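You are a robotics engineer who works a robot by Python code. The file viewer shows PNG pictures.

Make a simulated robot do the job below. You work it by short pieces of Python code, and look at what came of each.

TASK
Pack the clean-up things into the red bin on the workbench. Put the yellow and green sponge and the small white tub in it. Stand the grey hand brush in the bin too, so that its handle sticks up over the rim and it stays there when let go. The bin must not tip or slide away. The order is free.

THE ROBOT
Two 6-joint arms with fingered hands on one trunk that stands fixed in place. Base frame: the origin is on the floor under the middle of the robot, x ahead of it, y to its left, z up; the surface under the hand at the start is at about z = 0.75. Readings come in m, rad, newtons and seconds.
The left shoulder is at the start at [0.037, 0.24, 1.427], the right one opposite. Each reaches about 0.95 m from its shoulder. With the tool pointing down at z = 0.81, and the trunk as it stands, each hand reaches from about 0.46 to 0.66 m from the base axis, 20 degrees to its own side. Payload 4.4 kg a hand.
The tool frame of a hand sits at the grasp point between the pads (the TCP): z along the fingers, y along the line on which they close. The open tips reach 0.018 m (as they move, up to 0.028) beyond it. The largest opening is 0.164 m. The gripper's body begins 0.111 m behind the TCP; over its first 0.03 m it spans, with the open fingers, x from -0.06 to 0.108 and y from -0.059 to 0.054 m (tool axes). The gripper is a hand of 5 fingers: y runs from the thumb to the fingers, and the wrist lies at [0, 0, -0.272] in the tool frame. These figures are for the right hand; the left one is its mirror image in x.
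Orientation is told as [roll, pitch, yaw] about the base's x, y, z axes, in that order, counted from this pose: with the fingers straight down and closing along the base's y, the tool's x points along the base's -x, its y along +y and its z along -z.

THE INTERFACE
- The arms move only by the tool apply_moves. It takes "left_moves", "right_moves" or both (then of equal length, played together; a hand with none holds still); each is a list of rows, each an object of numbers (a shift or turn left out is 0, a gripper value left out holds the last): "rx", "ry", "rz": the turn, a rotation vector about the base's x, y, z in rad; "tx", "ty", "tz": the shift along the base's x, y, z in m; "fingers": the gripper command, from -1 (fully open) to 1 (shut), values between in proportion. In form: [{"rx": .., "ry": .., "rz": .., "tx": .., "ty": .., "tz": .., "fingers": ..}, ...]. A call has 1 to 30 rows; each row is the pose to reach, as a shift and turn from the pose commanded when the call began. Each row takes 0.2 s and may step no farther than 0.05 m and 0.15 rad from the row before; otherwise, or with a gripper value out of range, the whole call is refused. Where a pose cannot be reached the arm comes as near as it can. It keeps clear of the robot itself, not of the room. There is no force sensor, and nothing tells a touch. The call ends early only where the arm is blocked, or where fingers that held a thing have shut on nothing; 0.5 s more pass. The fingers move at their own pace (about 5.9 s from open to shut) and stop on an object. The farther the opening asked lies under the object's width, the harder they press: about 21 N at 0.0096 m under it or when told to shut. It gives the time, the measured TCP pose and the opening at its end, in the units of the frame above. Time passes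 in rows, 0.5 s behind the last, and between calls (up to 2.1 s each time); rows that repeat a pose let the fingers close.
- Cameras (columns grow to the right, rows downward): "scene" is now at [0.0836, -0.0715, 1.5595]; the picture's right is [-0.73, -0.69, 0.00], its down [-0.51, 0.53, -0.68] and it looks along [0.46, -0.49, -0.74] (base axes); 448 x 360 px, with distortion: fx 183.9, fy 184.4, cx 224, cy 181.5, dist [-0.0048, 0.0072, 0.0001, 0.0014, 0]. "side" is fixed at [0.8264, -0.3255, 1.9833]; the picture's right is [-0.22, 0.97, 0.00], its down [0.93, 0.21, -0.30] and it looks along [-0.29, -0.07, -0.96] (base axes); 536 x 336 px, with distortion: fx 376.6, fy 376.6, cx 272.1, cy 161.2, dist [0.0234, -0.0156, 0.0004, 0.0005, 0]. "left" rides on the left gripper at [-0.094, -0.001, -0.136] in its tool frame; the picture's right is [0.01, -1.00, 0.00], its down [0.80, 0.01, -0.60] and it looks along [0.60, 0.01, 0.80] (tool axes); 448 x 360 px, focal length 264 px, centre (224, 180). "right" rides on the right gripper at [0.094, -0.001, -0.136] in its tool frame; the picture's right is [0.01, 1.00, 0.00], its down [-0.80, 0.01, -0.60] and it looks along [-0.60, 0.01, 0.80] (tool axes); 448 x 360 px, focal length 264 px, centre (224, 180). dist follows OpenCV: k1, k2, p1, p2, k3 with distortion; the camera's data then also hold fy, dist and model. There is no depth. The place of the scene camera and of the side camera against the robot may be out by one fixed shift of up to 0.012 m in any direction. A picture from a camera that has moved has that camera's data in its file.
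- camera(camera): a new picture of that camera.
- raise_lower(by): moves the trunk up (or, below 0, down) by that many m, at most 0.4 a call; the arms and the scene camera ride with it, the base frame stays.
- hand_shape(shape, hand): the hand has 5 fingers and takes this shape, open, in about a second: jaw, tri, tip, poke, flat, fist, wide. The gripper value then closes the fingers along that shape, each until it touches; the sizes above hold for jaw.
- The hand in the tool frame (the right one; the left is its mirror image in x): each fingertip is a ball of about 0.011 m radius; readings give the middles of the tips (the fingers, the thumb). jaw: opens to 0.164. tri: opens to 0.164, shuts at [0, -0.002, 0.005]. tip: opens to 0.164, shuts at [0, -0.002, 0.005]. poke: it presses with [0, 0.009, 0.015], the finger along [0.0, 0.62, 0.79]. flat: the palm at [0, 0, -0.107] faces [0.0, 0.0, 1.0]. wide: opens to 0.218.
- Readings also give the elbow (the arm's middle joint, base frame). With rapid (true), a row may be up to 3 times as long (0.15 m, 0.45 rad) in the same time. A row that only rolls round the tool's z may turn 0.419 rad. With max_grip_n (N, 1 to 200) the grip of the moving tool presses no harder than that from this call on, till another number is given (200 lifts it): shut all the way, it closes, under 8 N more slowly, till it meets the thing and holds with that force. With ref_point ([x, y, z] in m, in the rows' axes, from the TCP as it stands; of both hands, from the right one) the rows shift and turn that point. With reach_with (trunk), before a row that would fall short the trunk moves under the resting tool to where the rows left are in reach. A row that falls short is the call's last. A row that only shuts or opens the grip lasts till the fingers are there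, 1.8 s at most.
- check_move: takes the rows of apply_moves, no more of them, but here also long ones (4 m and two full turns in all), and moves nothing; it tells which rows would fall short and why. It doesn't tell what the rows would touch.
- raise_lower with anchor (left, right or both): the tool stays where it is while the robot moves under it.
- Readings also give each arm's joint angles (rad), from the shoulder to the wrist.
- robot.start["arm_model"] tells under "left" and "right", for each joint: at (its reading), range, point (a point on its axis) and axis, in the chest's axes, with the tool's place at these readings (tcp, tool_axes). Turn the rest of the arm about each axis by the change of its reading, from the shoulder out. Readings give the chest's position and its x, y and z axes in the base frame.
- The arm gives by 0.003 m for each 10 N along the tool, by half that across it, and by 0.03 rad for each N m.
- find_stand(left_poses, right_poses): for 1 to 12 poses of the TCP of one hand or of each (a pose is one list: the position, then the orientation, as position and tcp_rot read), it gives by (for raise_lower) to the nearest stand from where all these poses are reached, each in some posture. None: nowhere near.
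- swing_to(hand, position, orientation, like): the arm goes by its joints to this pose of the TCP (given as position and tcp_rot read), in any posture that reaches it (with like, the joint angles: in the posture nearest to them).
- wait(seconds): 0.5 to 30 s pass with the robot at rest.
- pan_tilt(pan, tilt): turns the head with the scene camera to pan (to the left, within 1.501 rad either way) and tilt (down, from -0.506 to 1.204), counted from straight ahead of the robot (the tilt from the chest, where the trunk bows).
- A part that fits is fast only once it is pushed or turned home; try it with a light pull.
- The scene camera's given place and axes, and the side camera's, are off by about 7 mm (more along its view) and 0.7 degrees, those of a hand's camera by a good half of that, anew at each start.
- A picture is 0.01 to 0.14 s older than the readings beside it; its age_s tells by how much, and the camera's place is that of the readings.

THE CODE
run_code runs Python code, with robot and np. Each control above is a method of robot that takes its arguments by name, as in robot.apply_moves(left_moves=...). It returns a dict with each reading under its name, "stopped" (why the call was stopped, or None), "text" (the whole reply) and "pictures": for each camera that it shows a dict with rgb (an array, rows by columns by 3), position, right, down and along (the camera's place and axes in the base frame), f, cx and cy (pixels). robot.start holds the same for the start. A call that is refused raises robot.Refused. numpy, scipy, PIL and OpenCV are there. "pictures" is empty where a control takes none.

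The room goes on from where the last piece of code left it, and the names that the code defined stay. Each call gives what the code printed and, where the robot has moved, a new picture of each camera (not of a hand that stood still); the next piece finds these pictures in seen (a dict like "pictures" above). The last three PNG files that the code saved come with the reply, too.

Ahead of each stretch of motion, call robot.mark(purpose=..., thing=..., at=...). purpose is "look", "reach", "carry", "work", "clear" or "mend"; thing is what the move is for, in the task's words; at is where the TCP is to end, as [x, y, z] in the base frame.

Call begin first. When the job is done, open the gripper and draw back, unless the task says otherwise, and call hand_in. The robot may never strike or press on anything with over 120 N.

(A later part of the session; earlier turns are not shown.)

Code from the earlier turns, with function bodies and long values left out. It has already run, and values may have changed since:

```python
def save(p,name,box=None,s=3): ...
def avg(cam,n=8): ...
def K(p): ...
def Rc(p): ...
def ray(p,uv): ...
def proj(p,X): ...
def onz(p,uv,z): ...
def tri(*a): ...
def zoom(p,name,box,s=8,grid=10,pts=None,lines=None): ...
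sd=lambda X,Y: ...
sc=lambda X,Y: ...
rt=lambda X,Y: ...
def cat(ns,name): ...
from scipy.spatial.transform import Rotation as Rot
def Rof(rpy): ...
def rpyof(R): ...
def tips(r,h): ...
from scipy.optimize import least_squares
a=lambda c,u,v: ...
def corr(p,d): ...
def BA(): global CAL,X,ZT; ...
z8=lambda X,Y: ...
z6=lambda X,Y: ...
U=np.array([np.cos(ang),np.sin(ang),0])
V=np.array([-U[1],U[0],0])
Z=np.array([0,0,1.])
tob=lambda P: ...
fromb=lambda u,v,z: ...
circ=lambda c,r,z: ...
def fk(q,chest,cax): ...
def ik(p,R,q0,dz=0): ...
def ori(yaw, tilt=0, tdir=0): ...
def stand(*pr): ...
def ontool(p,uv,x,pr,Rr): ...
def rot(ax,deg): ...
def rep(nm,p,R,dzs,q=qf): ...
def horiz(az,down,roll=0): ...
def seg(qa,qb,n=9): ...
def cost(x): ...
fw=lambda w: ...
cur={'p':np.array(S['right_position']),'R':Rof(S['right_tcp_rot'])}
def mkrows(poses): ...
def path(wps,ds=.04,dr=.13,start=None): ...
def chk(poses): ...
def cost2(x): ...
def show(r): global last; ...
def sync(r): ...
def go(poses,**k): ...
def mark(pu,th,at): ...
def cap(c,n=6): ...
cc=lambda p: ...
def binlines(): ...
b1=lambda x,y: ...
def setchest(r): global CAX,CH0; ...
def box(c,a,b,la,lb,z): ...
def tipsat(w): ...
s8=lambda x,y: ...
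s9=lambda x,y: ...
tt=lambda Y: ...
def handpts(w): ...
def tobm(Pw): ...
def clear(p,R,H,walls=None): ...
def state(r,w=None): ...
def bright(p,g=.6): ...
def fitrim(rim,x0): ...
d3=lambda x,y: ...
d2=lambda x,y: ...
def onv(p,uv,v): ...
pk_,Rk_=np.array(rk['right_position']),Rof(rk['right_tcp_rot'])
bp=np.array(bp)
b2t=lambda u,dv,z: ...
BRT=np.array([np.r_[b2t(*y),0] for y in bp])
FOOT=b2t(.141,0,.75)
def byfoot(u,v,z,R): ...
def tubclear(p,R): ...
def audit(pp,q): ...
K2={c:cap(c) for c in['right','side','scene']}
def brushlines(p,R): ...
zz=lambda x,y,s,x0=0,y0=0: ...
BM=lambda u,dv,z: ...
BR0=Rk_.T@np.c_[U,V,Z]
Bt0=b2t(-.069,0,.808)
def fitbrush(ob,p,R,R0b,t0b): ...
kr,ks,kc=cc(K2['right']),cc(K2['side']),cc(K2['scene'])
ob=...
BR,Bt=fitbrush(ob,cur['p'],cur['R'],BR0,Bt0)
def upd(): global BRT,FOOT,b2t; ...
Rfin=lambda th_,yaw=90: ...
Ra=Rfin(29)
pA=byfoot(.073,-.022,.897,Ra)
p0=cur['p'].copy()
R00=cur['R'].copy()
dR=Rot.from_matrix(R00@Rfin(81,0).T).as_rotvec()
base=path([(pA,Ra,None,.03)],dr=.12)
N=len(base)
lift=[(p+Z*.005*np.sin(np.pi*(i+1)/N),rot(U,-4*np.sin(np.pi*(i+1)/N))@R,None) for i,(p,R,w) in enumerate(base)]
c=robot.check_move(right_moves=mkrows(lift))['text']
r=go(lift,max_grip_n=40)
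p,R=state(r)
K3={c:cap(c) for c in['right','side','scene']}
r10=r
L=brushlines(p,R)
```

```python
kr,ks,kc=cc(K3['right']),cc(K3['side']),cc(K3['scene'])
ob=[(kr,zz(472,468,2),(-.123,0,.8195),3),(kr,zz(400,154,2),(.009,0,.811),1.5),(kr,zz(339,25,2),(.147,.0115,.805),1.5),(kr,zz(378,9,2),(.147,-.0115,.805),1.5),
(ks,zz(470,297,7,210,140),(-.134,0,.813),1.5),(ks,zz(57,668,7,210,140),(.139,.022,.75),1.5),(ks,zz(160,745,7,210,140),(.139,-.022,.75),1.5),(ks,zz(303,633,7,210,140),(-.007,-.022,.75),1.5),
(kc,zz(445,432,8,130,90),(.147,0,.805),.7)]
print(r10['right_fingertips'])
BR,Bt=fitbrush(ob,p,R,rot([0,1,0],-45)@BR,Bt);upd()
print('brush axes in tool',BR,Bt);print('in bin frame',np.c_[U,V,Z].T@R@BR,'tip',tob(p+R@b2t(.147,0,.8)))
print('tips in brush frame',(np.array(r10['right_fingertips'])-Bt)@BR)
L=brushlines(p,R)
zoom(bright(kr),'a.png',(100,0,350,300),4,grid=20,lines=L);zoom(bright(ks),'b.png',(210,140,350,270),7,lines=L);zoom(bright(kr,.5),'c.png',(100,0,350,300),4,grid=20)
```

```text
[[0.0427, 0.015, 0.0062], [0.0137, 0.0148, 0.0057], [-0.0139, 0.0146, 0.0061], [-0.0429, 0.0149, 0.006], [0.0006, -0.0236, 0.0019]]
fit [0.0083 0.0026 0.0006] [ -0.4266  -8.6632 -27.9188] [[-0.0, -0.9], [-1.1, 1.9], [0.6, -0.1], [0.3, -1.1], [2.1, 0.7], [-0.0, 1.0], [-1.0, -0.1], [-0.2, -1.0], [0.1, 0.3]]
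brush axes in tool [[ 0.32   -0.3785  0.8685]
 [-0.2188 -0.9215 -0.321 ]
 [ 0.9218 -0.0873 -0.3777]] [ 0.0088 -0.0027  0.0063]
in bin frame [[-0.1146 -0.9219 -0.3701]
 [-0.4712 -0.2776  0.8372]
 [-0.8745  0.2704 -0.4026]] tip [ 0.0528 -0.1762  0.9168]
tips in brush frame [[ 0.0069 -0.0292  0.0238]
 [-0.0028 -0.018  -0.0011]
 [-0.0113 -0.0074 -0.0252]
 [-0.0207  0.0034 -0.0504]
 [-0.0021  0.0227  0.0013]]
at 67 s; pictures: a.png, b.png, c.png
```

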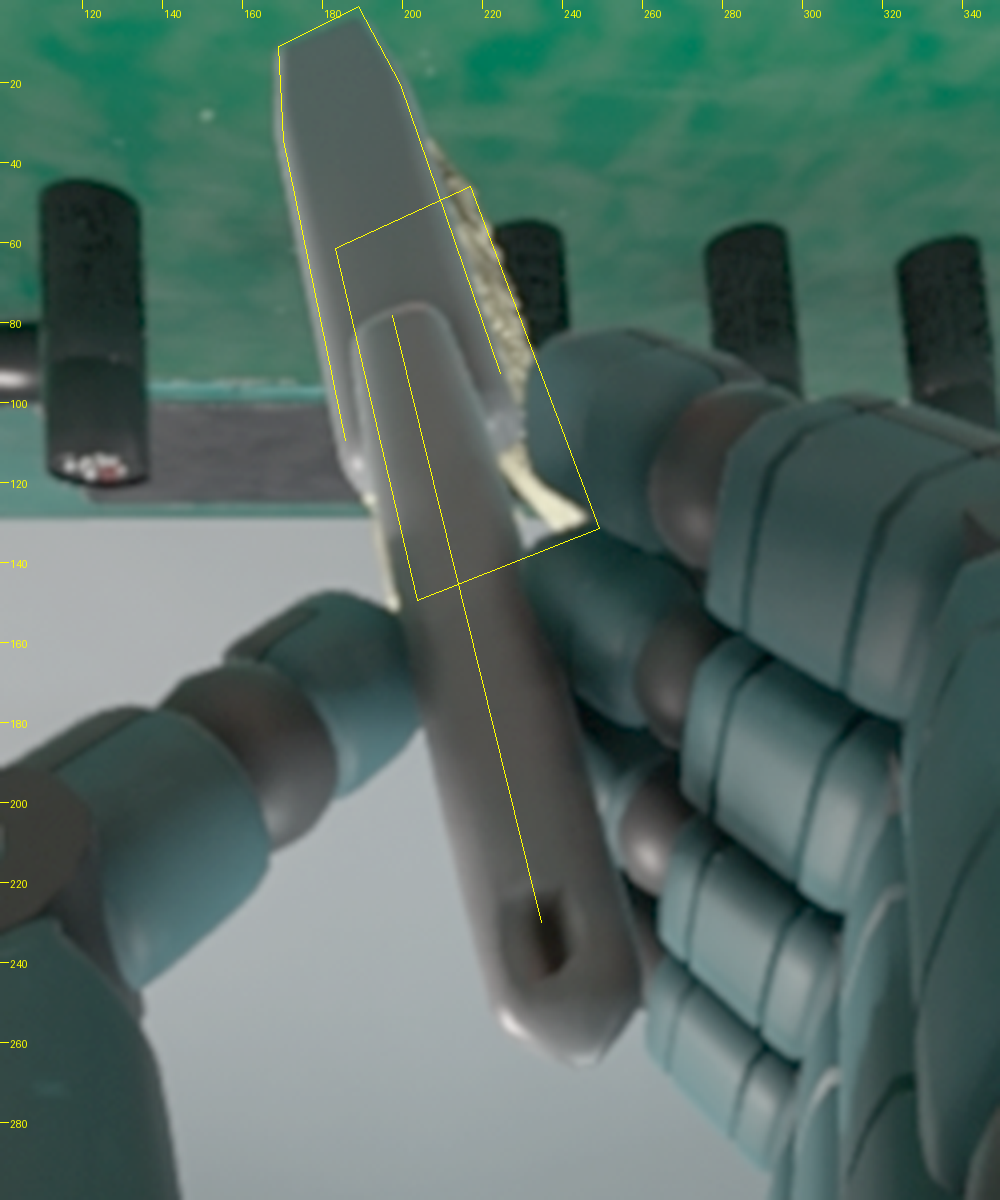

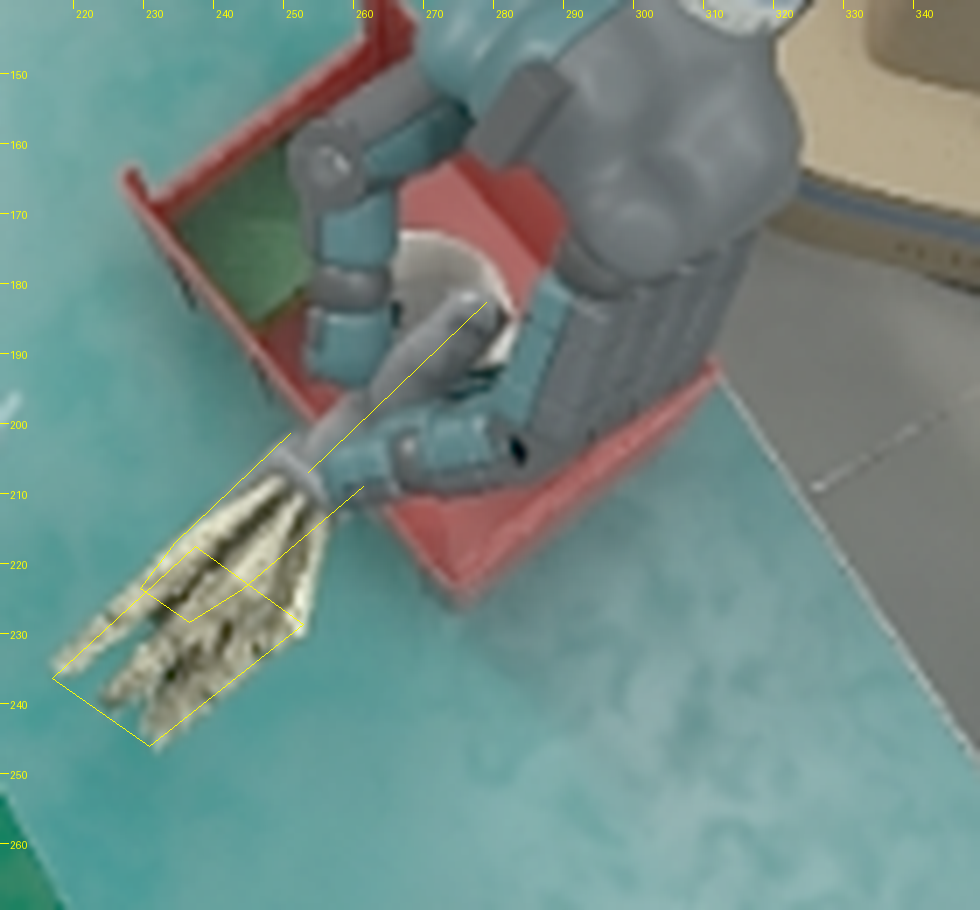

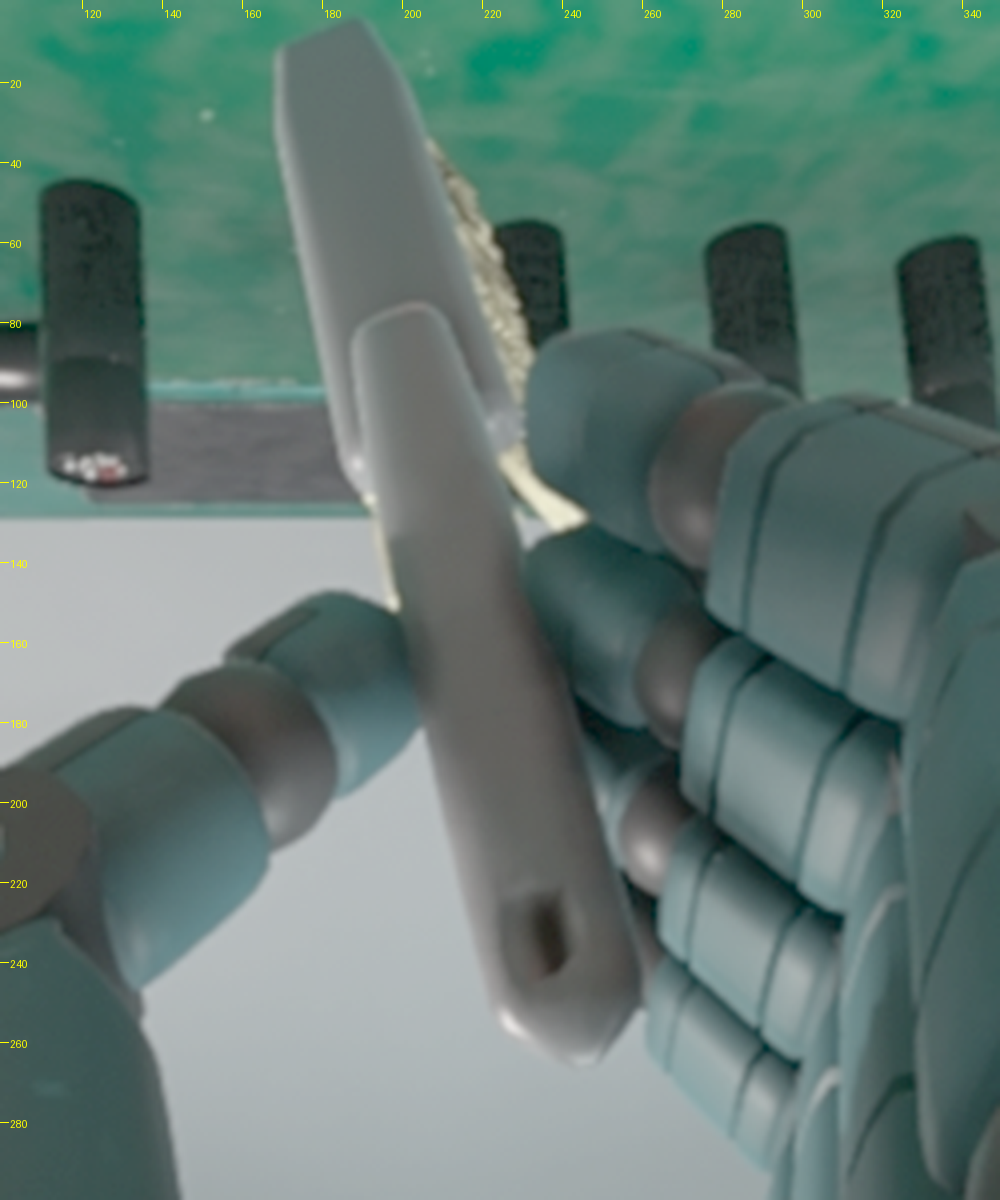

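```python
def Rlean(th_,side): return rot(V,side)@rot(Z,90)@rot(V,90+th_)@np.c_[U,V,Z]@BR.T
def bytip(u,v,z,R): return fromb(u,v,z)-R@b2t(.147,0,.805)
Rl=Rlean(17,3);Rf=Rlean(17,5)
print(np.c_[U,V,Z].T@Rf@BR)
over=path([(bytip(.072,.02,.892,Rl),Rl,None,.022)],dr=.07)
ins=path([(bytip(.072,.026,.81,Rl),Rl,None,.02),(bytip(.069,.032,.755,Rf),Rf,None,.015)],start=over[-1][:2])
FOOT=b2t(.147,0,.805)
audit(over+ins,last['right_joint angles']);chk(over+ins)
```

```text
[[-0.0833 -0.9962 -0.0255]
 [-0.2924  0.      0.9563]
 [-0.9527  0.0872 -0.2913]]
[ 0.078 -0.046  1.111] [ 0.66  0.39  0.    1.97 -0.05 -1.92 -0.87] 0.0 el [-0.14  0.25  1.05] foot [ 0.053 -0.144  0.91 ] {} {} None
[ 0.079 -0.025  1.111] [ 0.66  0.35  0.    2.01 -0.1  -1.99 -0.83] 0.0 el [-0.12  0.26  1.04] foot [ 0.056 -0.116  0.906] {} {} None
[ 0.08  -0.003  1.11 ] [ 0.63  0.29  0.    2.06 -0.17 -2.01 -0.82] 0.01 el [-0.11  0.27  1.03] foot [ 0.058 -0.089  0.903] {} {} None
[0.08  0.018 1.11 ] [ 0.61  0.19  0.    2.1  -0.29 -2.01 -0.82] 0.021 el [-0.09  0.3   1.02] foot [ 0.061 -0.062  0.9  ] {} {} None
[0.081 0.04  1.109] [ 0.58  0.07  0.    2.15 -0.45 -2.01 -0.86] 0.029 el [-0.07  0.33  1.  ] foot [ 0.064 -0.034  0.897] {} {} None
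[0.081 0.061 1.109] [ 0.56 -0.06  0.    2.19 -0.6  -2.01 -0.9 ] 0.034 el [-0.04  0.37  1.  ] foot [ 0.068 -0.007  0.894] {} {} None
[0.082 0.083 1.108] [ 0.55 -0.18  0.    2.24 -0.73 -2.01 -0.93] 0.035 el [-0.02  0.4   1.  ] foot [0.072 0.02  0.892] {} {} None
[0.082 0.084 1.092] [ 0.53 -0.16  0.    2.23 -0.69 -2.01 -0.91] 0.027 el [-0.03  0.4   0.99] foot [0.072 0.021 0.876] {} {'lip': 16} None
[0.082 0.085 1.075] [ 0.51 -0.14  0.    2.22 -0.65 -2.01 -0.88] 0.019 el [-0.04  0.4   0.99] foot [0.072 0.022 0.859] {} {'back': 18, 'lip': 10} None
[0.082 0.086 1.059] [ 0.48 -0.12  0.    2.22 -0.6  -2.01 -0.85] 0.012 el [-0.05  0.4   0.98] foot [0.072 0.024 0.843] {} {'back': 16, 'lip': 5} None
[0.082 0.088 1.042] [ 0.46 -0.1   0.    2.21 -0.56 -2.01 -0.83] 0.004 el [-0.05  0.4   0.98] foot [0.072 0.025 0.826] {} {'back': 15, 'lip': 4} None
[0.082 0.089 1.026] [ 0.43 -0.11  0.    2.2  -0.56 -1.97 -0.82] 0.0 el [-0.06  0.41  0.97] foot [0.072 0.026 0.81 ] {} {'near': 22, 'back': 14, 'lip': 3} None
[0.083 0.09  1.012] [ 0.4  -0.14  0.    2.19 -0.58 -1.92 -0.83] 0.0 el [-0.06  0.42  0.97] foot [0.071 0.028 0.796] {} {'near': 16, 'back': 13, 'lip': 3} 14
[0.084 0.092 0.998] [ 0.36 -0.17  0.    2.17 -0.6  -1.87 -0.84] 0.0 el [-0.06  0.44  0.97] foot [0.07  0.029 0.782] {} {'near': 11, 'back': 12, 'lip': 1} 6
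[0.085 0.093 0.984] [ 0.33 -0.2   0.    2.16 -0.63 -1.82 -0.84] 0.0 el [-0.06  0.45  0.96] foot [0.07  0.031 0.769] {} {'near': 6, 'back': 11, 'lip': 1, 'floor': 13} 3
[0.086 0.095 0.971] [ 0.3  -0.22  0.    2.14 -0.64 -1.77 -0.84] 0.0 el [-0.06  0.47  0.96] foot [0.069 0.032 0.755] {} {'near': 1, 'back': 10, 'lip': -1, 'floor': 0} 3
16 right hand would fall short: row 3, 4, 5, 6, 7, 8, 9, 10, 11, 13, 14, 15, 16 (row 3: joint 5 at its end (1 is at the shoulder); short by 0.012 m and 0.035 rad; no clear posture reaches the last pose from here; it does with the tool turned by [0.209, -0.017, 0.157] rad about the base axes; with reach_with the robot looks for a place from which the rows are in reach)
right fingertips at the last pose, as now bent (base frame): [[0.53, -0.229, 0.945], [0.541, -0.249, 0.962], [0.551, -0.269, 0.978], [0.563, -0.29, 0.995], [0.514, -0.281, 0.964]]
at 67 s; pictures: scene, side
```

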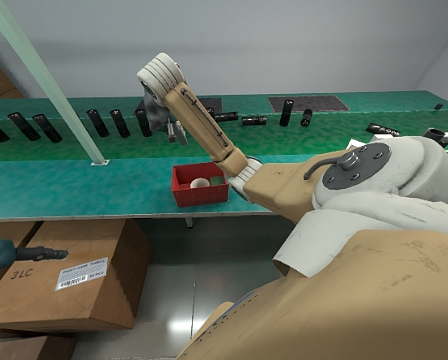

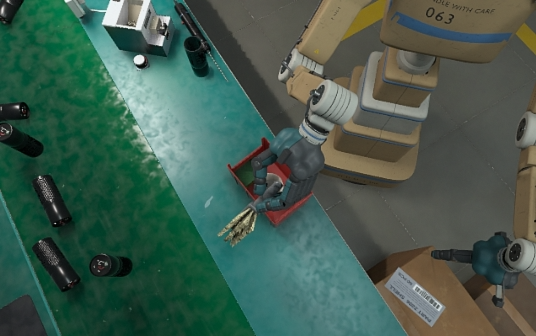

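```python
def Rlean(th_,side,spin=0): return rot(V,side)@rot(U,-th_)@rot(Z,90+spin)@rot(V,90)@np.c_[U,V,Z]@BR.T
for th_ in [12,15,18]:
  for spin in [0,8,16]:
    Rf=Rlean(th_,5,spin);pf=bytip(.069,.0675-.117*np.tan(np.radians(th_)),.755,Rf)
    Rl=Rlean(th_,3,spin);pl=bytip(.072,.015,.892,Rl)
    print(th_,spin,stand((pf,Rf)),stand((pf,Rf),(pl,Rl)),[(ik(pf,Rf,last['right_joint angles'],d)[0].round(2)[[0,1,5]],ik(pl,Rl,last['right_joint angles'],d)[0].round(2)[[1,5]]) for d in(.1,.19)])
```

```text
12 0 by: 0.0 by: None [(array([ 0.22, -0.15, -1.64]), array([ 0.07, -2.01])), (array([ 0.13, -0.15, -1.39]), array([ 0.01, -1.78]))]
12 8 by: 0.0 by: 0.2 [(array([ 0.21, -0.1 , -1.65]), array([ 0.13, -2.01])), (array([ 0.11, -0.11, -1.38]), array([ 0.05, -1.78]))]
12 16 by: 0.0 by: 0.2 [(array([ 0.2 , -0.05, -1.66]), array([ 0.21, -2.01])), (array([ 0.11, -0.07, -1.39]), array([ 0.11, -1.78]))]
15 0 by: None by: None [(array([ 0.16, -0.21, -1.55]), array([-0.  , -1.98])), (array([ 0.08, -0.2 , -1.3 ]), array([-0.09, -1.7 ]))]
15 8 by: 0.0 by: None [(array([ 0.15, -0.17, -1.56]), array([ 0.06, -2.  ])), (array([ 0.07, -0.16, -1.3 ]), array([-0.04, -1.71]))]
15 16 by: 0.0 by: 0.1 [(array([ 0.15, -0.12, -1.58]), array([ 0.12, -2.01])), (array([ 0.06, -0.12, -1.31]), array([ 0.02, -1.72]))]
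18 0 by: None by: None [(array([ 0.11, -0.28, -1.44]), array([-0.12, -1.89])), (array([ 0.03, -0.24, -1.21]), array([-0.18, -1.6 ]))]
18 8 by: None by: None [(array([ 0.1 , -0.23, -1.46]), array([-0.05, -1.91])), (array([ 0.02, -0.21, -1.21]), array([-0.13, -1.61]))]
18 16 by: None by: None [(array([ 0.1 , -0.18, -1.48]), array([ 0.02, -1.94])), (array([ 0.02, -0.17, -1.22]), array([-0.07, -1.64]))]
at 67 s; pictures: scene, side
```

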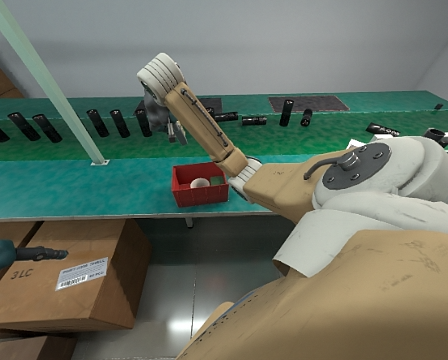

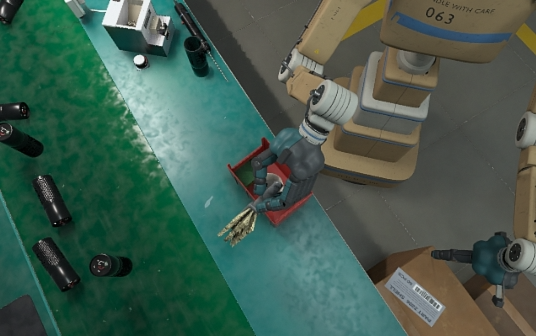

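```python
def bpath(keys,ns):
    out=[]
    for a_,b_,n in zip(keys,keys[1:],ns):
        for i in range(1,n+1):
            k=np.array(a_)+(np.array(b_)-np.array(a_))*i/n;R=Rlean(*k[3:]);out.append((bytip(*k[:3],R),R,None))
    return out
k0=least_squares(lambda x:Rot.from_matrix(Rlean(*x)@cur['R'].T).as_rotvec(),[28,7,20]).x
k0=np.r_[tob(cur['p']+cur['R']@FOOT),k0];print(k0)
for th_ in [16,20,24]:
    print(th_,[(side,ik(bytip(.064,.005,.885,Rlean(th_,side,14)),Rlean(th_,side,14),last['right_joint angles'])[0].round(2)[[1,5]].tolist()) for side in [3,0,-4,-8,-12]])
keys=[k0,(.064,.003,.888,21,-6,15),(.067,.018,.83,17,-2,11),(.068,.028,.79,14.5,2,8),(.067,.035,.755,13.5,4,6)]
pp=bpath(keys,[8,3,3,3]);audit(pp,last['right_joint angles']);chk(pp)
```

```text
[ 0.0513 -0.1709  0.9131 28.1198  7.6562 18.2433]
16 [(3, [0.08, -2.01]), (0, [0.58, -2.01]), (-4, [0.66, -2.01]), (-8, [0.7, -2.01]), (-12, [0.88, -1.83])]
20 [(3, [-0.05, -2.01]), (0, [0.06, -2.01]), (-4, [0.52, -2.01]), (-8, [0.6, -2.01]), (-12, [0.74, -1.9])]
24 [(3, [-0.1, -2.01]), (0, [-0.03, -2.01]), (-4, [0.12, -2.01]), (-8, [0.38, -2.01]), (-12, [0.55, -1.95])]
[ 0.073 -0.049  1.111] [ 0.64  0.44  0.    1.98  0.02 -1.9  -0.86] 0.0 el [-0.15  0.24  1.05] foot [ 0.053 -0.149  0.91 ] {} {} None
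[ 0.069 -0.031  1.11 ] [ 0.61  0.44  0.    2.05  0.04 -1.93 -0.82] 0.0 el [-0.16  0.25  1.04] foot [ 0.054 -0.127  0.907] {} {} None
[ 0.065 -0.012  1.108] [ 0.58  0.44  0.    2.12  0.06 -1.97 -0.77] 0.0 el [-0.17  0.25  1.04] foot [ 0.056 -0.106  0.904] {} {} None
[0.06  0.007 1.107] [ 0.56  0.44  0.    2.18  0.09 -2.   -0.73] 0.0 el [-0.17  0.26  1.03] foot [ 0.058 -0.084  0.901] {} {} None
[0.056 0.025 1.105] [ 0.52  0.46  0.    2.24  0.13 -2.01 -0.67] 0.005 el [-0.19  0.26  1.03] foot [ 0.059 -0.062  0.897] {} {} None
[0.051 0.044 1.103] [ 0.48  0.48  0.    2.31  0.18 -2.01 -0.6 ] 0.01 el [-0.2   0.27  1.02] foot [ 0.061 -0.04   0.894] {} {} None
[0.046 0.062 1.101] [ 0.44  0.51  0.    2.37  0.25 -2.01 -0.52] 0.013 el [-0.22  0.27  1.02] foot [ 0.062 -0.019  0.891] {} {} None
[0.041 0.081 1.098] [ 0.4   0.55  0.    2.43  0.31 -2.01 -0.44] 0.016 el [-0.24  0.27  1.02] foot [0.064 0.003 0.888] {} {} None
[0.047 0.081 1.081] [ 0.38  0.43  0.    2.4   0.17 -2.01 -0.54] 0.017 el [-0.21  0.3   1.  ] foot [0.065 0.008 0.869] {} {'lip': 19} None
[0.053 0.081 1.064] [ 0.37  0.28  0.    2.36  0.   -2.01 -0.66] 0.016 el [-0.17  0.33  0.98] foot [0.066 0.013 0.849] {} {'back': 13, 'lip': 2} None
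[0.059 0.081 1.046] [ 0.38  0.18  0.    2.32 -0.12 -2.01 -0.73] 0.013 el [-0.15  0.35  0.97] foot [0.067 0.018 0.83 ] {} {'back': 13, 'lip': 2} None
[0.064 0.081 1.034] [ 0.38  0.12  0.    2.28 -0.19 -2.01 -0.77] 0.009 el [-0.13  0.36  0.97] foot [0.067 0.021 0.817] {} {'back': 13, 'lip': 2} None
[0.069 0.081 1.021] [ 0.39  0.08  0.    2.24 -0.25 -2.01 -0.79] 0.005 el [-0.12  0.37  0.97] foot [0.068 0.025 0.803] {} {'near': 21, 'back': 12, 'lip': 1} 14
[0.075 0.081 1.009] [ 0.4   0.05  0.    2.2  -0.29 -2.01 -0.8 ] 0.001 el [-0.11  0.38  0.97] foot [0.068 0.028 0.79 ] {} {'near': 16, 'back': 11, 'lip': 0} 9
[0.077 0.082 0.997] [ 0.39  0.02  0.    2.18 -0.33 -1.98 -0.81] 0.0 el [-0.1   0.39  0.97] foot [0.068 0.03  0.778] {} {'near': 12, 'back': 10, 'lip': 1, 'floor': 23} 7
[0.079 0.083 0.986] [ 0.37 -0.01  0.    2.16 -0.37 -1.95 -0.82] 0.0 el [-0.1   0.4   0.96] foot [0.067 0.033 0.767] {} {'near': 8, 'back': 9, 'lip': -2, 'floor': 11} 7
[0.081 0.084 0.974] [ 0.36 -0.04  0.    2.14 -0.4  -1.92 -0.82] 0.0 el [-0.09  0.41  0.96] foot [0.067 0.035 0.755] {} {'near': 3, 'back': 8, 'lip': -3, 'floor': 0} 6
17 right hand would fall short: row 5, 6, 7, 8, 9, 10, 11, 12, 13 (row 5: joint 5 at its end (1 is at the shoulder); short by 0.008 m and 0.017 rad; another posture of the arm reaches the last pose; with reach_with the robot looks for a place from which the rows are in reach)
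right fingertips at the last pose, as now bent (base frame): [[0.53, -0.239, 0.95], [0.544, -0.259, 0.966], [0.557, -0.278, 0.981], [0.571, -0.298, 0.996], [0.52, -0.293, 0.968]]
at 67 s; pictures: scene, side
```

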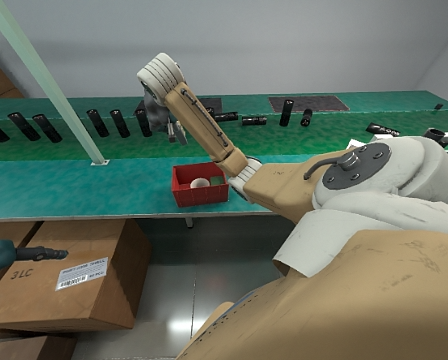

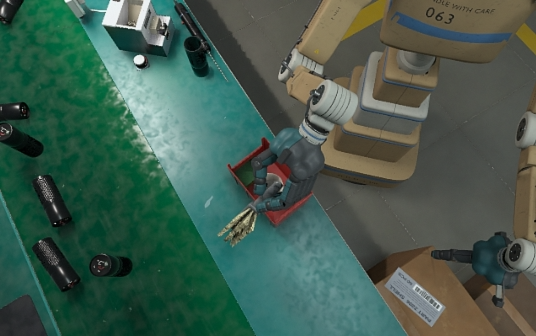

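```python
keys=[k0,(.066,-.008,.887,26,-5,12),(.067,.010,.83,22,-2,10),(.068,.023,.79,18,2,8),(.067,.032,.755,15,4,6)]
pp=bpath(keys,[8,3,3,3]);audit(pp,last['right_joint angles']);chk(pp)
pf,Rf=pp[-1][:2]
chk(pp+path([(pf+Z*.05+V*.012,Rf,None,.02)],start=(pf,Rf)))
```

```text
[ 0.074 -0.048  1.11 ] [ 0.63  0.42  0.    1.99 -0.01 -1.89 -0.87] 0.0 el [-0.15  0.25  1.05] foot [ 0.053 -0.151  0.91 ] {} {} None
[ 0.07  -0.029  1.107] [ 0.59  0.41  0.    2.06 -0.02 -1.92 -0.84] 0.0 el [-0.15  0.26  1.04] foot [ 0.055 -0.13   0.907] {} {} None
[ 0.067 -0.009  1.105] [ 0.56  0.39  0.    2.13 -0.03 -1.95 -0.81] 0.0 el [-0.16  0.27  1.03] foot [ 0.057 -0.11   0.903] {} {} None
[0.063 0.01  1.102] [ 0.53  0.36  0.    2.2  -0.04 -1.97 -0.78] 0.0 el [-0.16  0.28  1.02] foot [ 0.059 -0.089  0.9  ] {} {} None
[0.059 0.029 1.099] [ 0.5   0.33  0.    2.27 -0.07 -1.99 -0.77] 0.0 el [-0.16  0.29  1.01] foot [ 0.06  -0.069  0.897] {} {'far': 24} None
[0.055 0.049 1.096] [ 0.46  0.28  0.    2.33 -0.1  -2.01 -0.77] 0.001 el [-0.15  0.31  0.99] foot [ 0.062 -0.049  0.894] {} {} None
[0.051 0.068 1.093] [ 0.42  0.22  0.    2.4  -0.16 -2.01 -0.78] 0.003 el [-0.15  0.33  0.98] foot [ 0.064 -0.028  0.89 ] {} {} None
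[0.048 0.088 1.09 ] [ 0.38  0.15  0.    2.46 -0.22 -2.01 -0.81] 0.004 el [-0.14  0.36  0.97] foot [ 0.066 -0.008  0.887] {} {} None
[0.051 0.089 1.074] [ 0.37  0.12  0.    2.43 -0.25 -2.01 -0.83] 0.0 el [-0.13  0.37  0.97] foot [ 0.066 -0.002  0.868] {} {'lip': 19} None
[0.055 0.09  1.057] [ 0.35  0.07  0.    2.4  -0.29 -1.98 -0.85] 0.0 el [-0.12  0.38  0.96] foot [0.067 0.004 0.849] {} {'far': 24, 'back': 15, 'lip': 6} None
[0.059 0.091 1.04 ] [ 0.33  0.02  0.    2.37 -0.33 -1.94 -0.87] 0.0 el [-0.12  0.4   0.96] foot [0.067 0.01  0.83 ] {} {'back': 14, 'lip': 3} None
[0.064 0.091 1.029] [ 0.33 -0.01  0.    2.33 -0.36 -1.93 -0.88] 0.0 el [-0.11  0.41  0.96] foot [0.067 0.014 0.817] {} {'back': 13, 'lip': 3} None
[0.069 0.09  1.017] [ 0.34 -0.04  0.    2.29 -0.4  -1.92 -0.89] 0.0 el [-0.1   0.41  0.96] foot [0.068 0.019 0.803] {} {'near': 22, 'back': 13, 'lip': 2} 12
[0.075 0.089 1.005] [ 0.34 -0.06  0.    2.24 -0.43 -1.91 -0.89] 0.0 el [-0.09  0.42  0.96] foot [0.068 0.023 0.79 ] {} {'near': 15, 'back': 11, 'lip': 0} 8
[0.077 0.089 0.994] [ 0.34 -0.07  0.    2.22 -0.44 -1.9  -0.88] 0.0 el [-0.09  0.42  0.96] foot [0.068 0.026 0.778] {} {'near': 11, 'back': 10, 'lip': 0, 'floor': 23} 8
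[0.079 0.088 0.984] [ 0.33 -0.08  0.    2.19 -0.44 -1.89 -0.87] 0.0 el [-0.09  0.42  0.96] foot [0.067 0.029 0.767] {} {'near': 6, 'back': 9, 'lip': -1, 'floor': 11} 7
[0.081 0.087 0.973] [ 0.33 -0.08  0.    2.15 -0.45 -1.88 -0.85] 0.0 el [-0.09  0.42  0.96] foot [0.067 0.032 0.755] {} {'near': 3, 'back': 8, 'lip': -3, 'floor': 0} 7
17 every row is in reach
right fingertips at the last pose, as now bent (base frame): [[0.528, -0.237, 0.948], [0.542, -0.257, 0.964], [0.555, -0.276, 0.98], [0.569, -0.296, 0.996], [0.518, -0.292, 0.967]]
20 every row is in reach
right fingertips at the last pose, as now bent (base frame): [[0.518, -0.23, 0.998], [0.532, -0.25, 1.014], [0.545, -0.269, 1.03], [0.559, -0.288, 1.046], [0.509, -0.284, 1.017]]
at 67 s; pictures: scene, side
```

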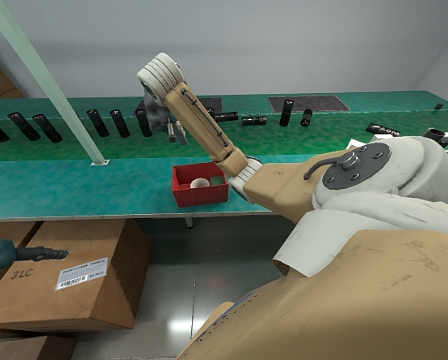

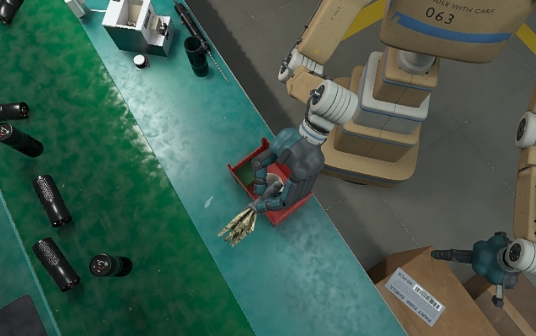

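```python
k1=np.array([.064,-.024,.888,26.5,-4,12])
ss=[.04,.12,.23,.36,.5,.64,.77,.88,.96,1]
pp=[]
for s_ in ss:
    k=k0+(k1-k0)*s_;R=Rlean(*k[3:]);pp.append((bytip(*k[:3],R),R,None))
c=robot.check_move(right_moves=mkrows(pp))['text'];assert 'every row is in reach' in c,c
mark('carry','grey hand brush',pf)
r=go(pp);p,R=state(r)
def look(p,R):
    global KK
    KK={c:cap(c) for c in['right','side','scene']};L=brushlines(p,R)
    zoom(bright(cc(KK['right'])),'a.png',(0,0,448,360),3,grid=20,lines=L);zoom(bright(cc(KK['side'])),'b.png',(220,130,360,250),7,lines=L);zoom(cc(KK['scene']),'c.png',(130,110,250,225),8,lines=L)
    print('tip',tob(p+R@FOOT))
look(p,R)
```

```text
t 69.7 stop None p [0.5255, -0.3078, 1.0906] rpy [0.461, -0.759, -0.995] w 0.016 q [0.405, 0.201, 0.0, 2.436, -0.185, -2.021, -0.782] chest [0.012, 0.0, 1.2842]
   err [-0.0001  0.0007  0.0001] 0.008
bin frame [0.0496 0.074  1.0906] {}
[[0.0755 0.0986 1.062 ]
 [0.0682 0.0791 1.0822]
 [0.0614 0.0599 1.1009]
 [0.0546 0.0402 1.121 ]
 [0.0278 0.0733 1.0813]]
tip [ 0.0656 -0.0247  0.8887]
at 70 s; pictures: scene, right, side, a.png, b.png, c.png
```

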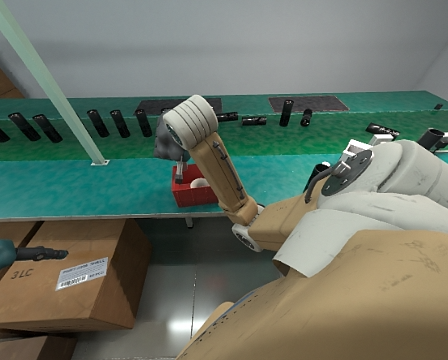

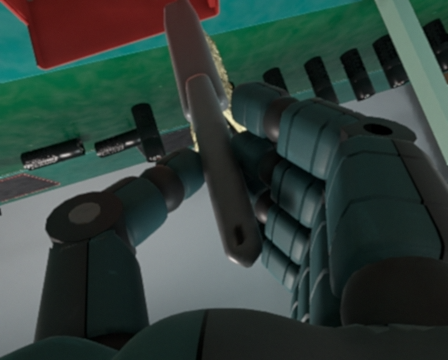

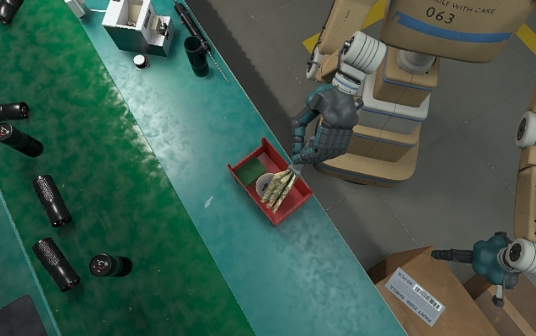

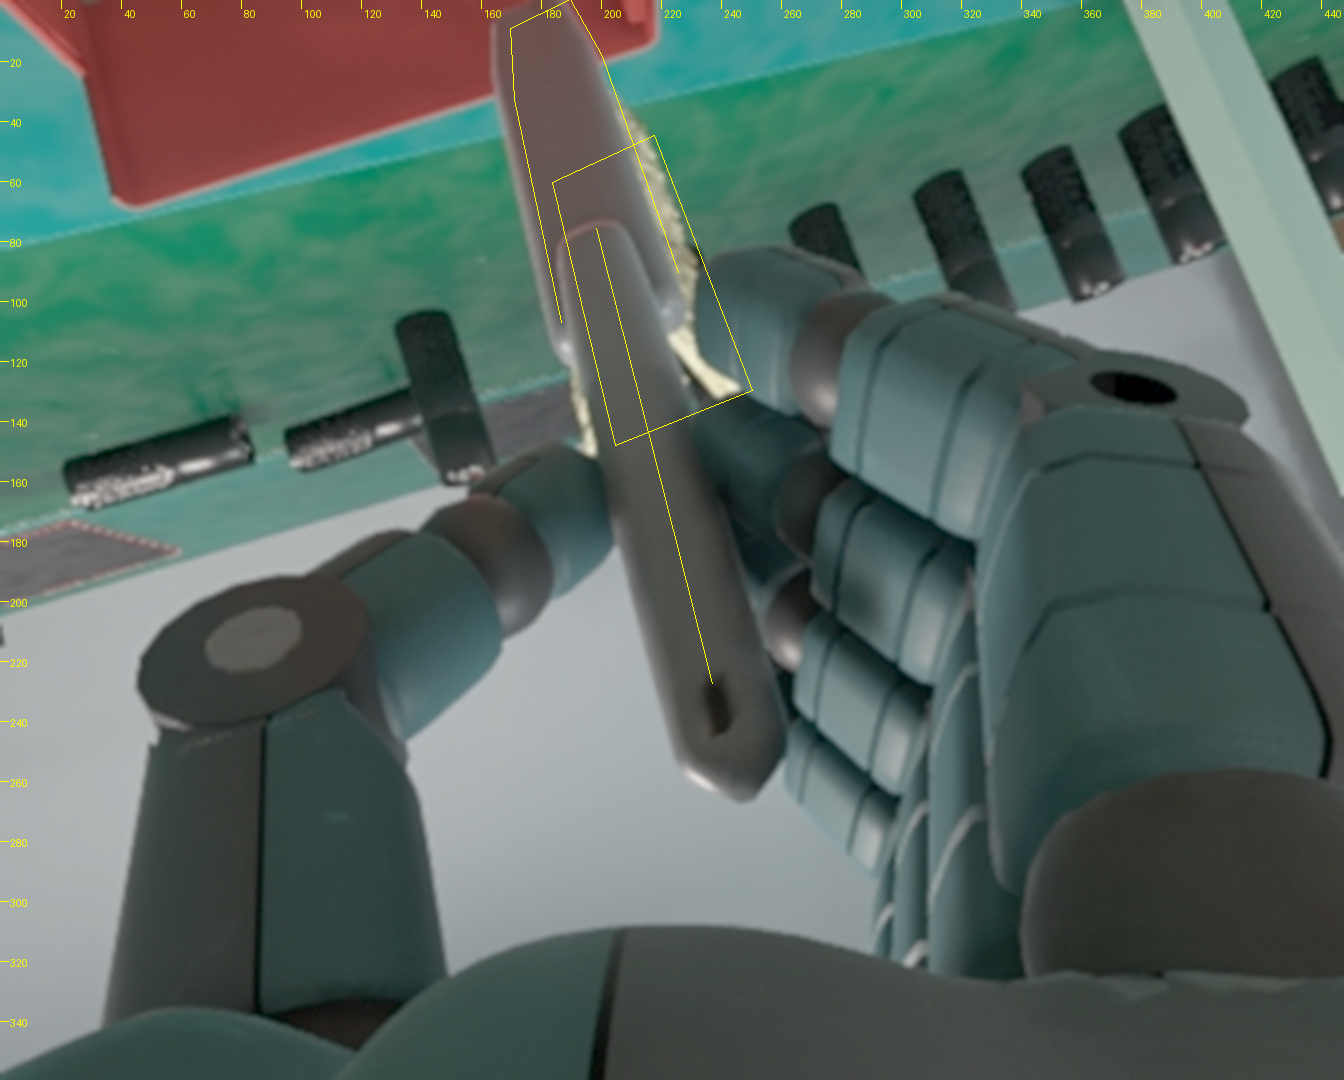

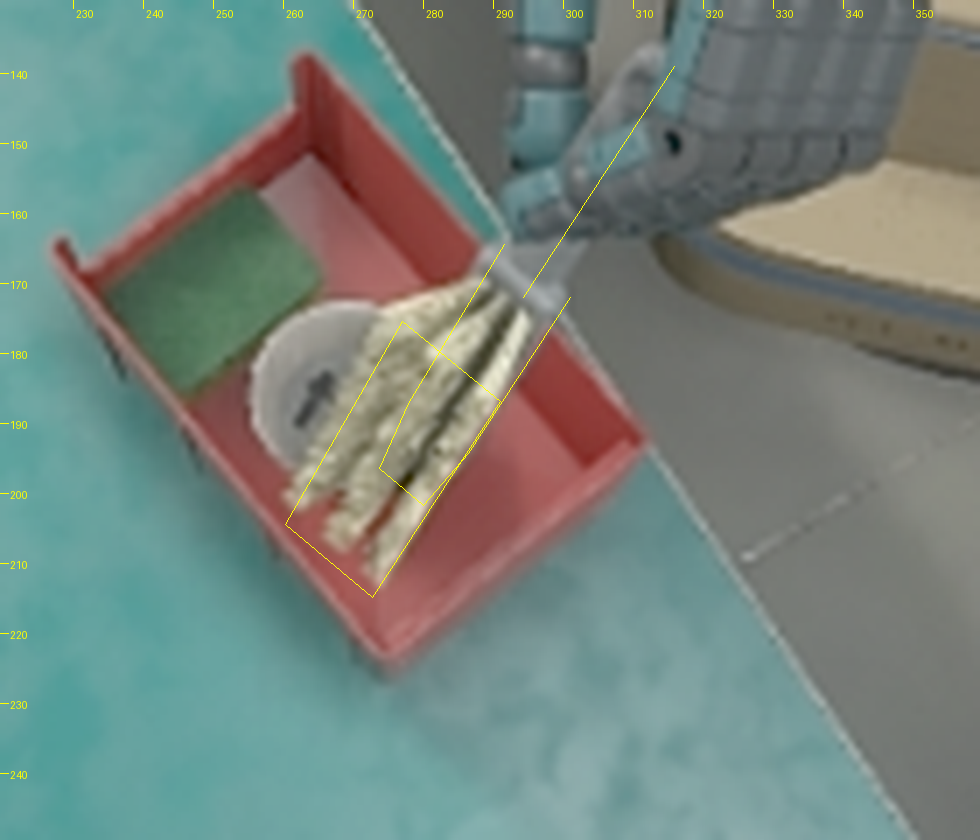

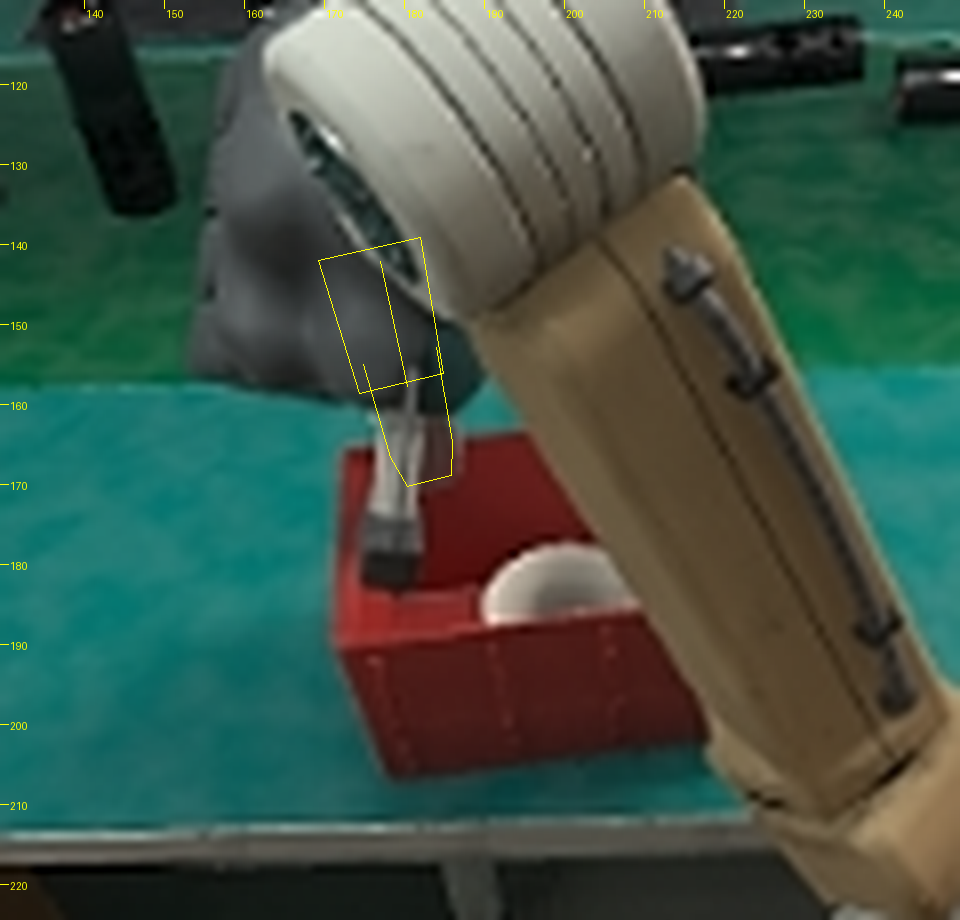

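```python
kr,ks,kc=[cc(KK[c]) for c in['right','side','scene']]
ob=[(kr,zz(715,708,3),(-.123,0,.8195),3),(kr,zz(592,222,3),(.009,0,.811),1.5),(kr,zz(497,18,3),(.147,.0115,.805),1.5),
(ks,zz(652,48,7,220,130),(-.134,0,.813),1.5),(ks,zz(284,497,7,220,130),(.137,.022,.75),1),(ks,zz(380,585,7,220,130),(.137,-.022,.75),1),(ks,zz(380,315,7,220,130),(-.007,.022,.75),1),
(ks,zz(482,252,7,220,130),(-.012,.015,.80),1),(ks,zz(560,305,7,220,130),(-.012,-.015,.80),1),(kc,zz(438,484,8,130,110),(.147,0,.805),1)]
BR,Bt=fitbrush(ob,p,R,BR,Bt);upd();FOOT=b2t(.147,0,.805)
def know(p,R): return np.r_[tob(p+R@FOOT),least_squares(lambda x:Rot.from_matrix(Rlean(*x)@R.T).as_rotvec(),[20,0,10]).x]
k0=know(cur['p'],cur['R']);print(k0)
keys=[k0,(.066,-.003,.865,24.5,-3,11),(.068,.011,.83,21.5,-1,9),(.069,.023,.79,17.5,2,7),(.068,.029,.768,15.5,3.5,5)]
pp=bpath(keys,[2,2,3,2]);audit(pp,last['right_joint angles'])
c=robot.check_move(right_moves=mkrows(pp))['text'];assert 'every row is in reach' in c,c
mark('carry','grey hand brush',pf)
r=go(pp);p,R=state(r);look(p,R);print(know(p,R))
```

```text
fit [-0.0028 -0.0016  0.0012] [1.8399 1.3909 3.3346] [[-0.6, -1.2], [-0.6, 2.2], [0.3, -1.0], [1.1, 1.1], [0.7, 1.2], [-1.7, -0.9], [1.8, 0.1], [1.5, -0.3], [-1.1, -0.3], [-0.3, 0.6]]
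[ 0.061  -0.0192  0.8848 24.2482 -3.6706  8.5001]
[0.053 0.082 1.08 ] [ 0.38  0.13  0.    2.43 -0.24 -1.98 -0.86] 0.0 el [-0.13  0.36  0.97] foot [ 0.064 -0.011  0.875] {} {'lip': 24} None
[0.057 0.091 1.07 ] [ 0.34  0.05  0.    2.43 -0.31 -1.94 -0.94] 0.0 el [-0.12  0.39  0.96] foot [ 0.066 -0.003  0.865] {} {'lip': 18} None
[0.061 0.092 1.055] [ 0.33  0.    0.    2.4  -0.35 -1.92 -0.96] 0.0 el [-0.11  0.4   0.96] foot [0.067 0.004 0.847] {} {'far': 23, 'back': 14, 'lip': 4} None
[0.066 0.094 1.04 ] [ 0.31 -0.04  0.    2.37 -0.39 -1.89 -0.97] 0.0 el [-0.1   0.42  0.96] foot [0.068 0.011 0.83 ] {} {'back': 13, 'lip': 2} None
[0.07  0.093 1.029] [ 0.31 -0.06  0.    2.33 -0.41 -1.88 -0.97] 0.0 el [-0.1   0.42  0.96] foot [0.068 0.015 0.817] {} {'back': 13, 'lip': 2} None
[0.074 0.092 1.017] [ 0.31 -0.08  0.    2.3  -0.43 -1.87 -0.96] 0.0 el [-0.09  0.43  0.96] foot [0.069 0.019 0.803] {} {'near': 22, 'back': 12, 'lip': 1} 13
[0.078 0.091 1.005] [ 0.32 -0.09  0.    2.26 -0.44 -1.86 -0.95] 0.0 el [-0.09  0.43  0.96] foot [0.069 0.023 0.79 ] {} {'near': 16, 'back': 11, 'lip': 0} 9
[0.08  0.09  0.995] [ 0.31 -0.1   0.    2.23 -0.46 -1.85 -0.94] 0.0 el [-0.09  0.43  0.96] foot [0.068 0.026 0.779] {} {'near': 12, 'back': 11, 'lip': 0, 'floor': 24} 8
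[0.083 0.089 0.985] [ 0.31 -0.11  0.    2.2  -0.48 -1.84 -0.92] 0.0 el [-0.08  0.43  0.96] foot [0.068 0.029 0.768] {} {'near': 9, 'back': 10, 'lip': 1, 'floor': 13} 7
t 72.6 stop None p [0.534, -0.272, 0.9863] rpy [0.268, -0.645, -0.924] w 0.016 q [0.309, -0.12, 0.0, 2.218, -0.485, -1.845, -0.935] chest [0.0128, 0.0001, 1.285]
   err [0.0005 0.0004 0.001 ] 0.007
bin frame [0.0832 0.0891 0.9863] {}
[[0.1075 0.1165 0.959 ]
 [0.1011 0.0945 0.9768]
 [0.095  0.073  0.993 ]
 [0.0892 0.0507 1.0106]
 [0.0606 0.0908 0.9795]]
tip [0.0694 0.0275 0.7694]
[ 0.0694  0.0275  0.7694 15.8567  3.28    5.1493]
at 73 s; pictures: scene, right, side, a.png, b.png, c.png
```

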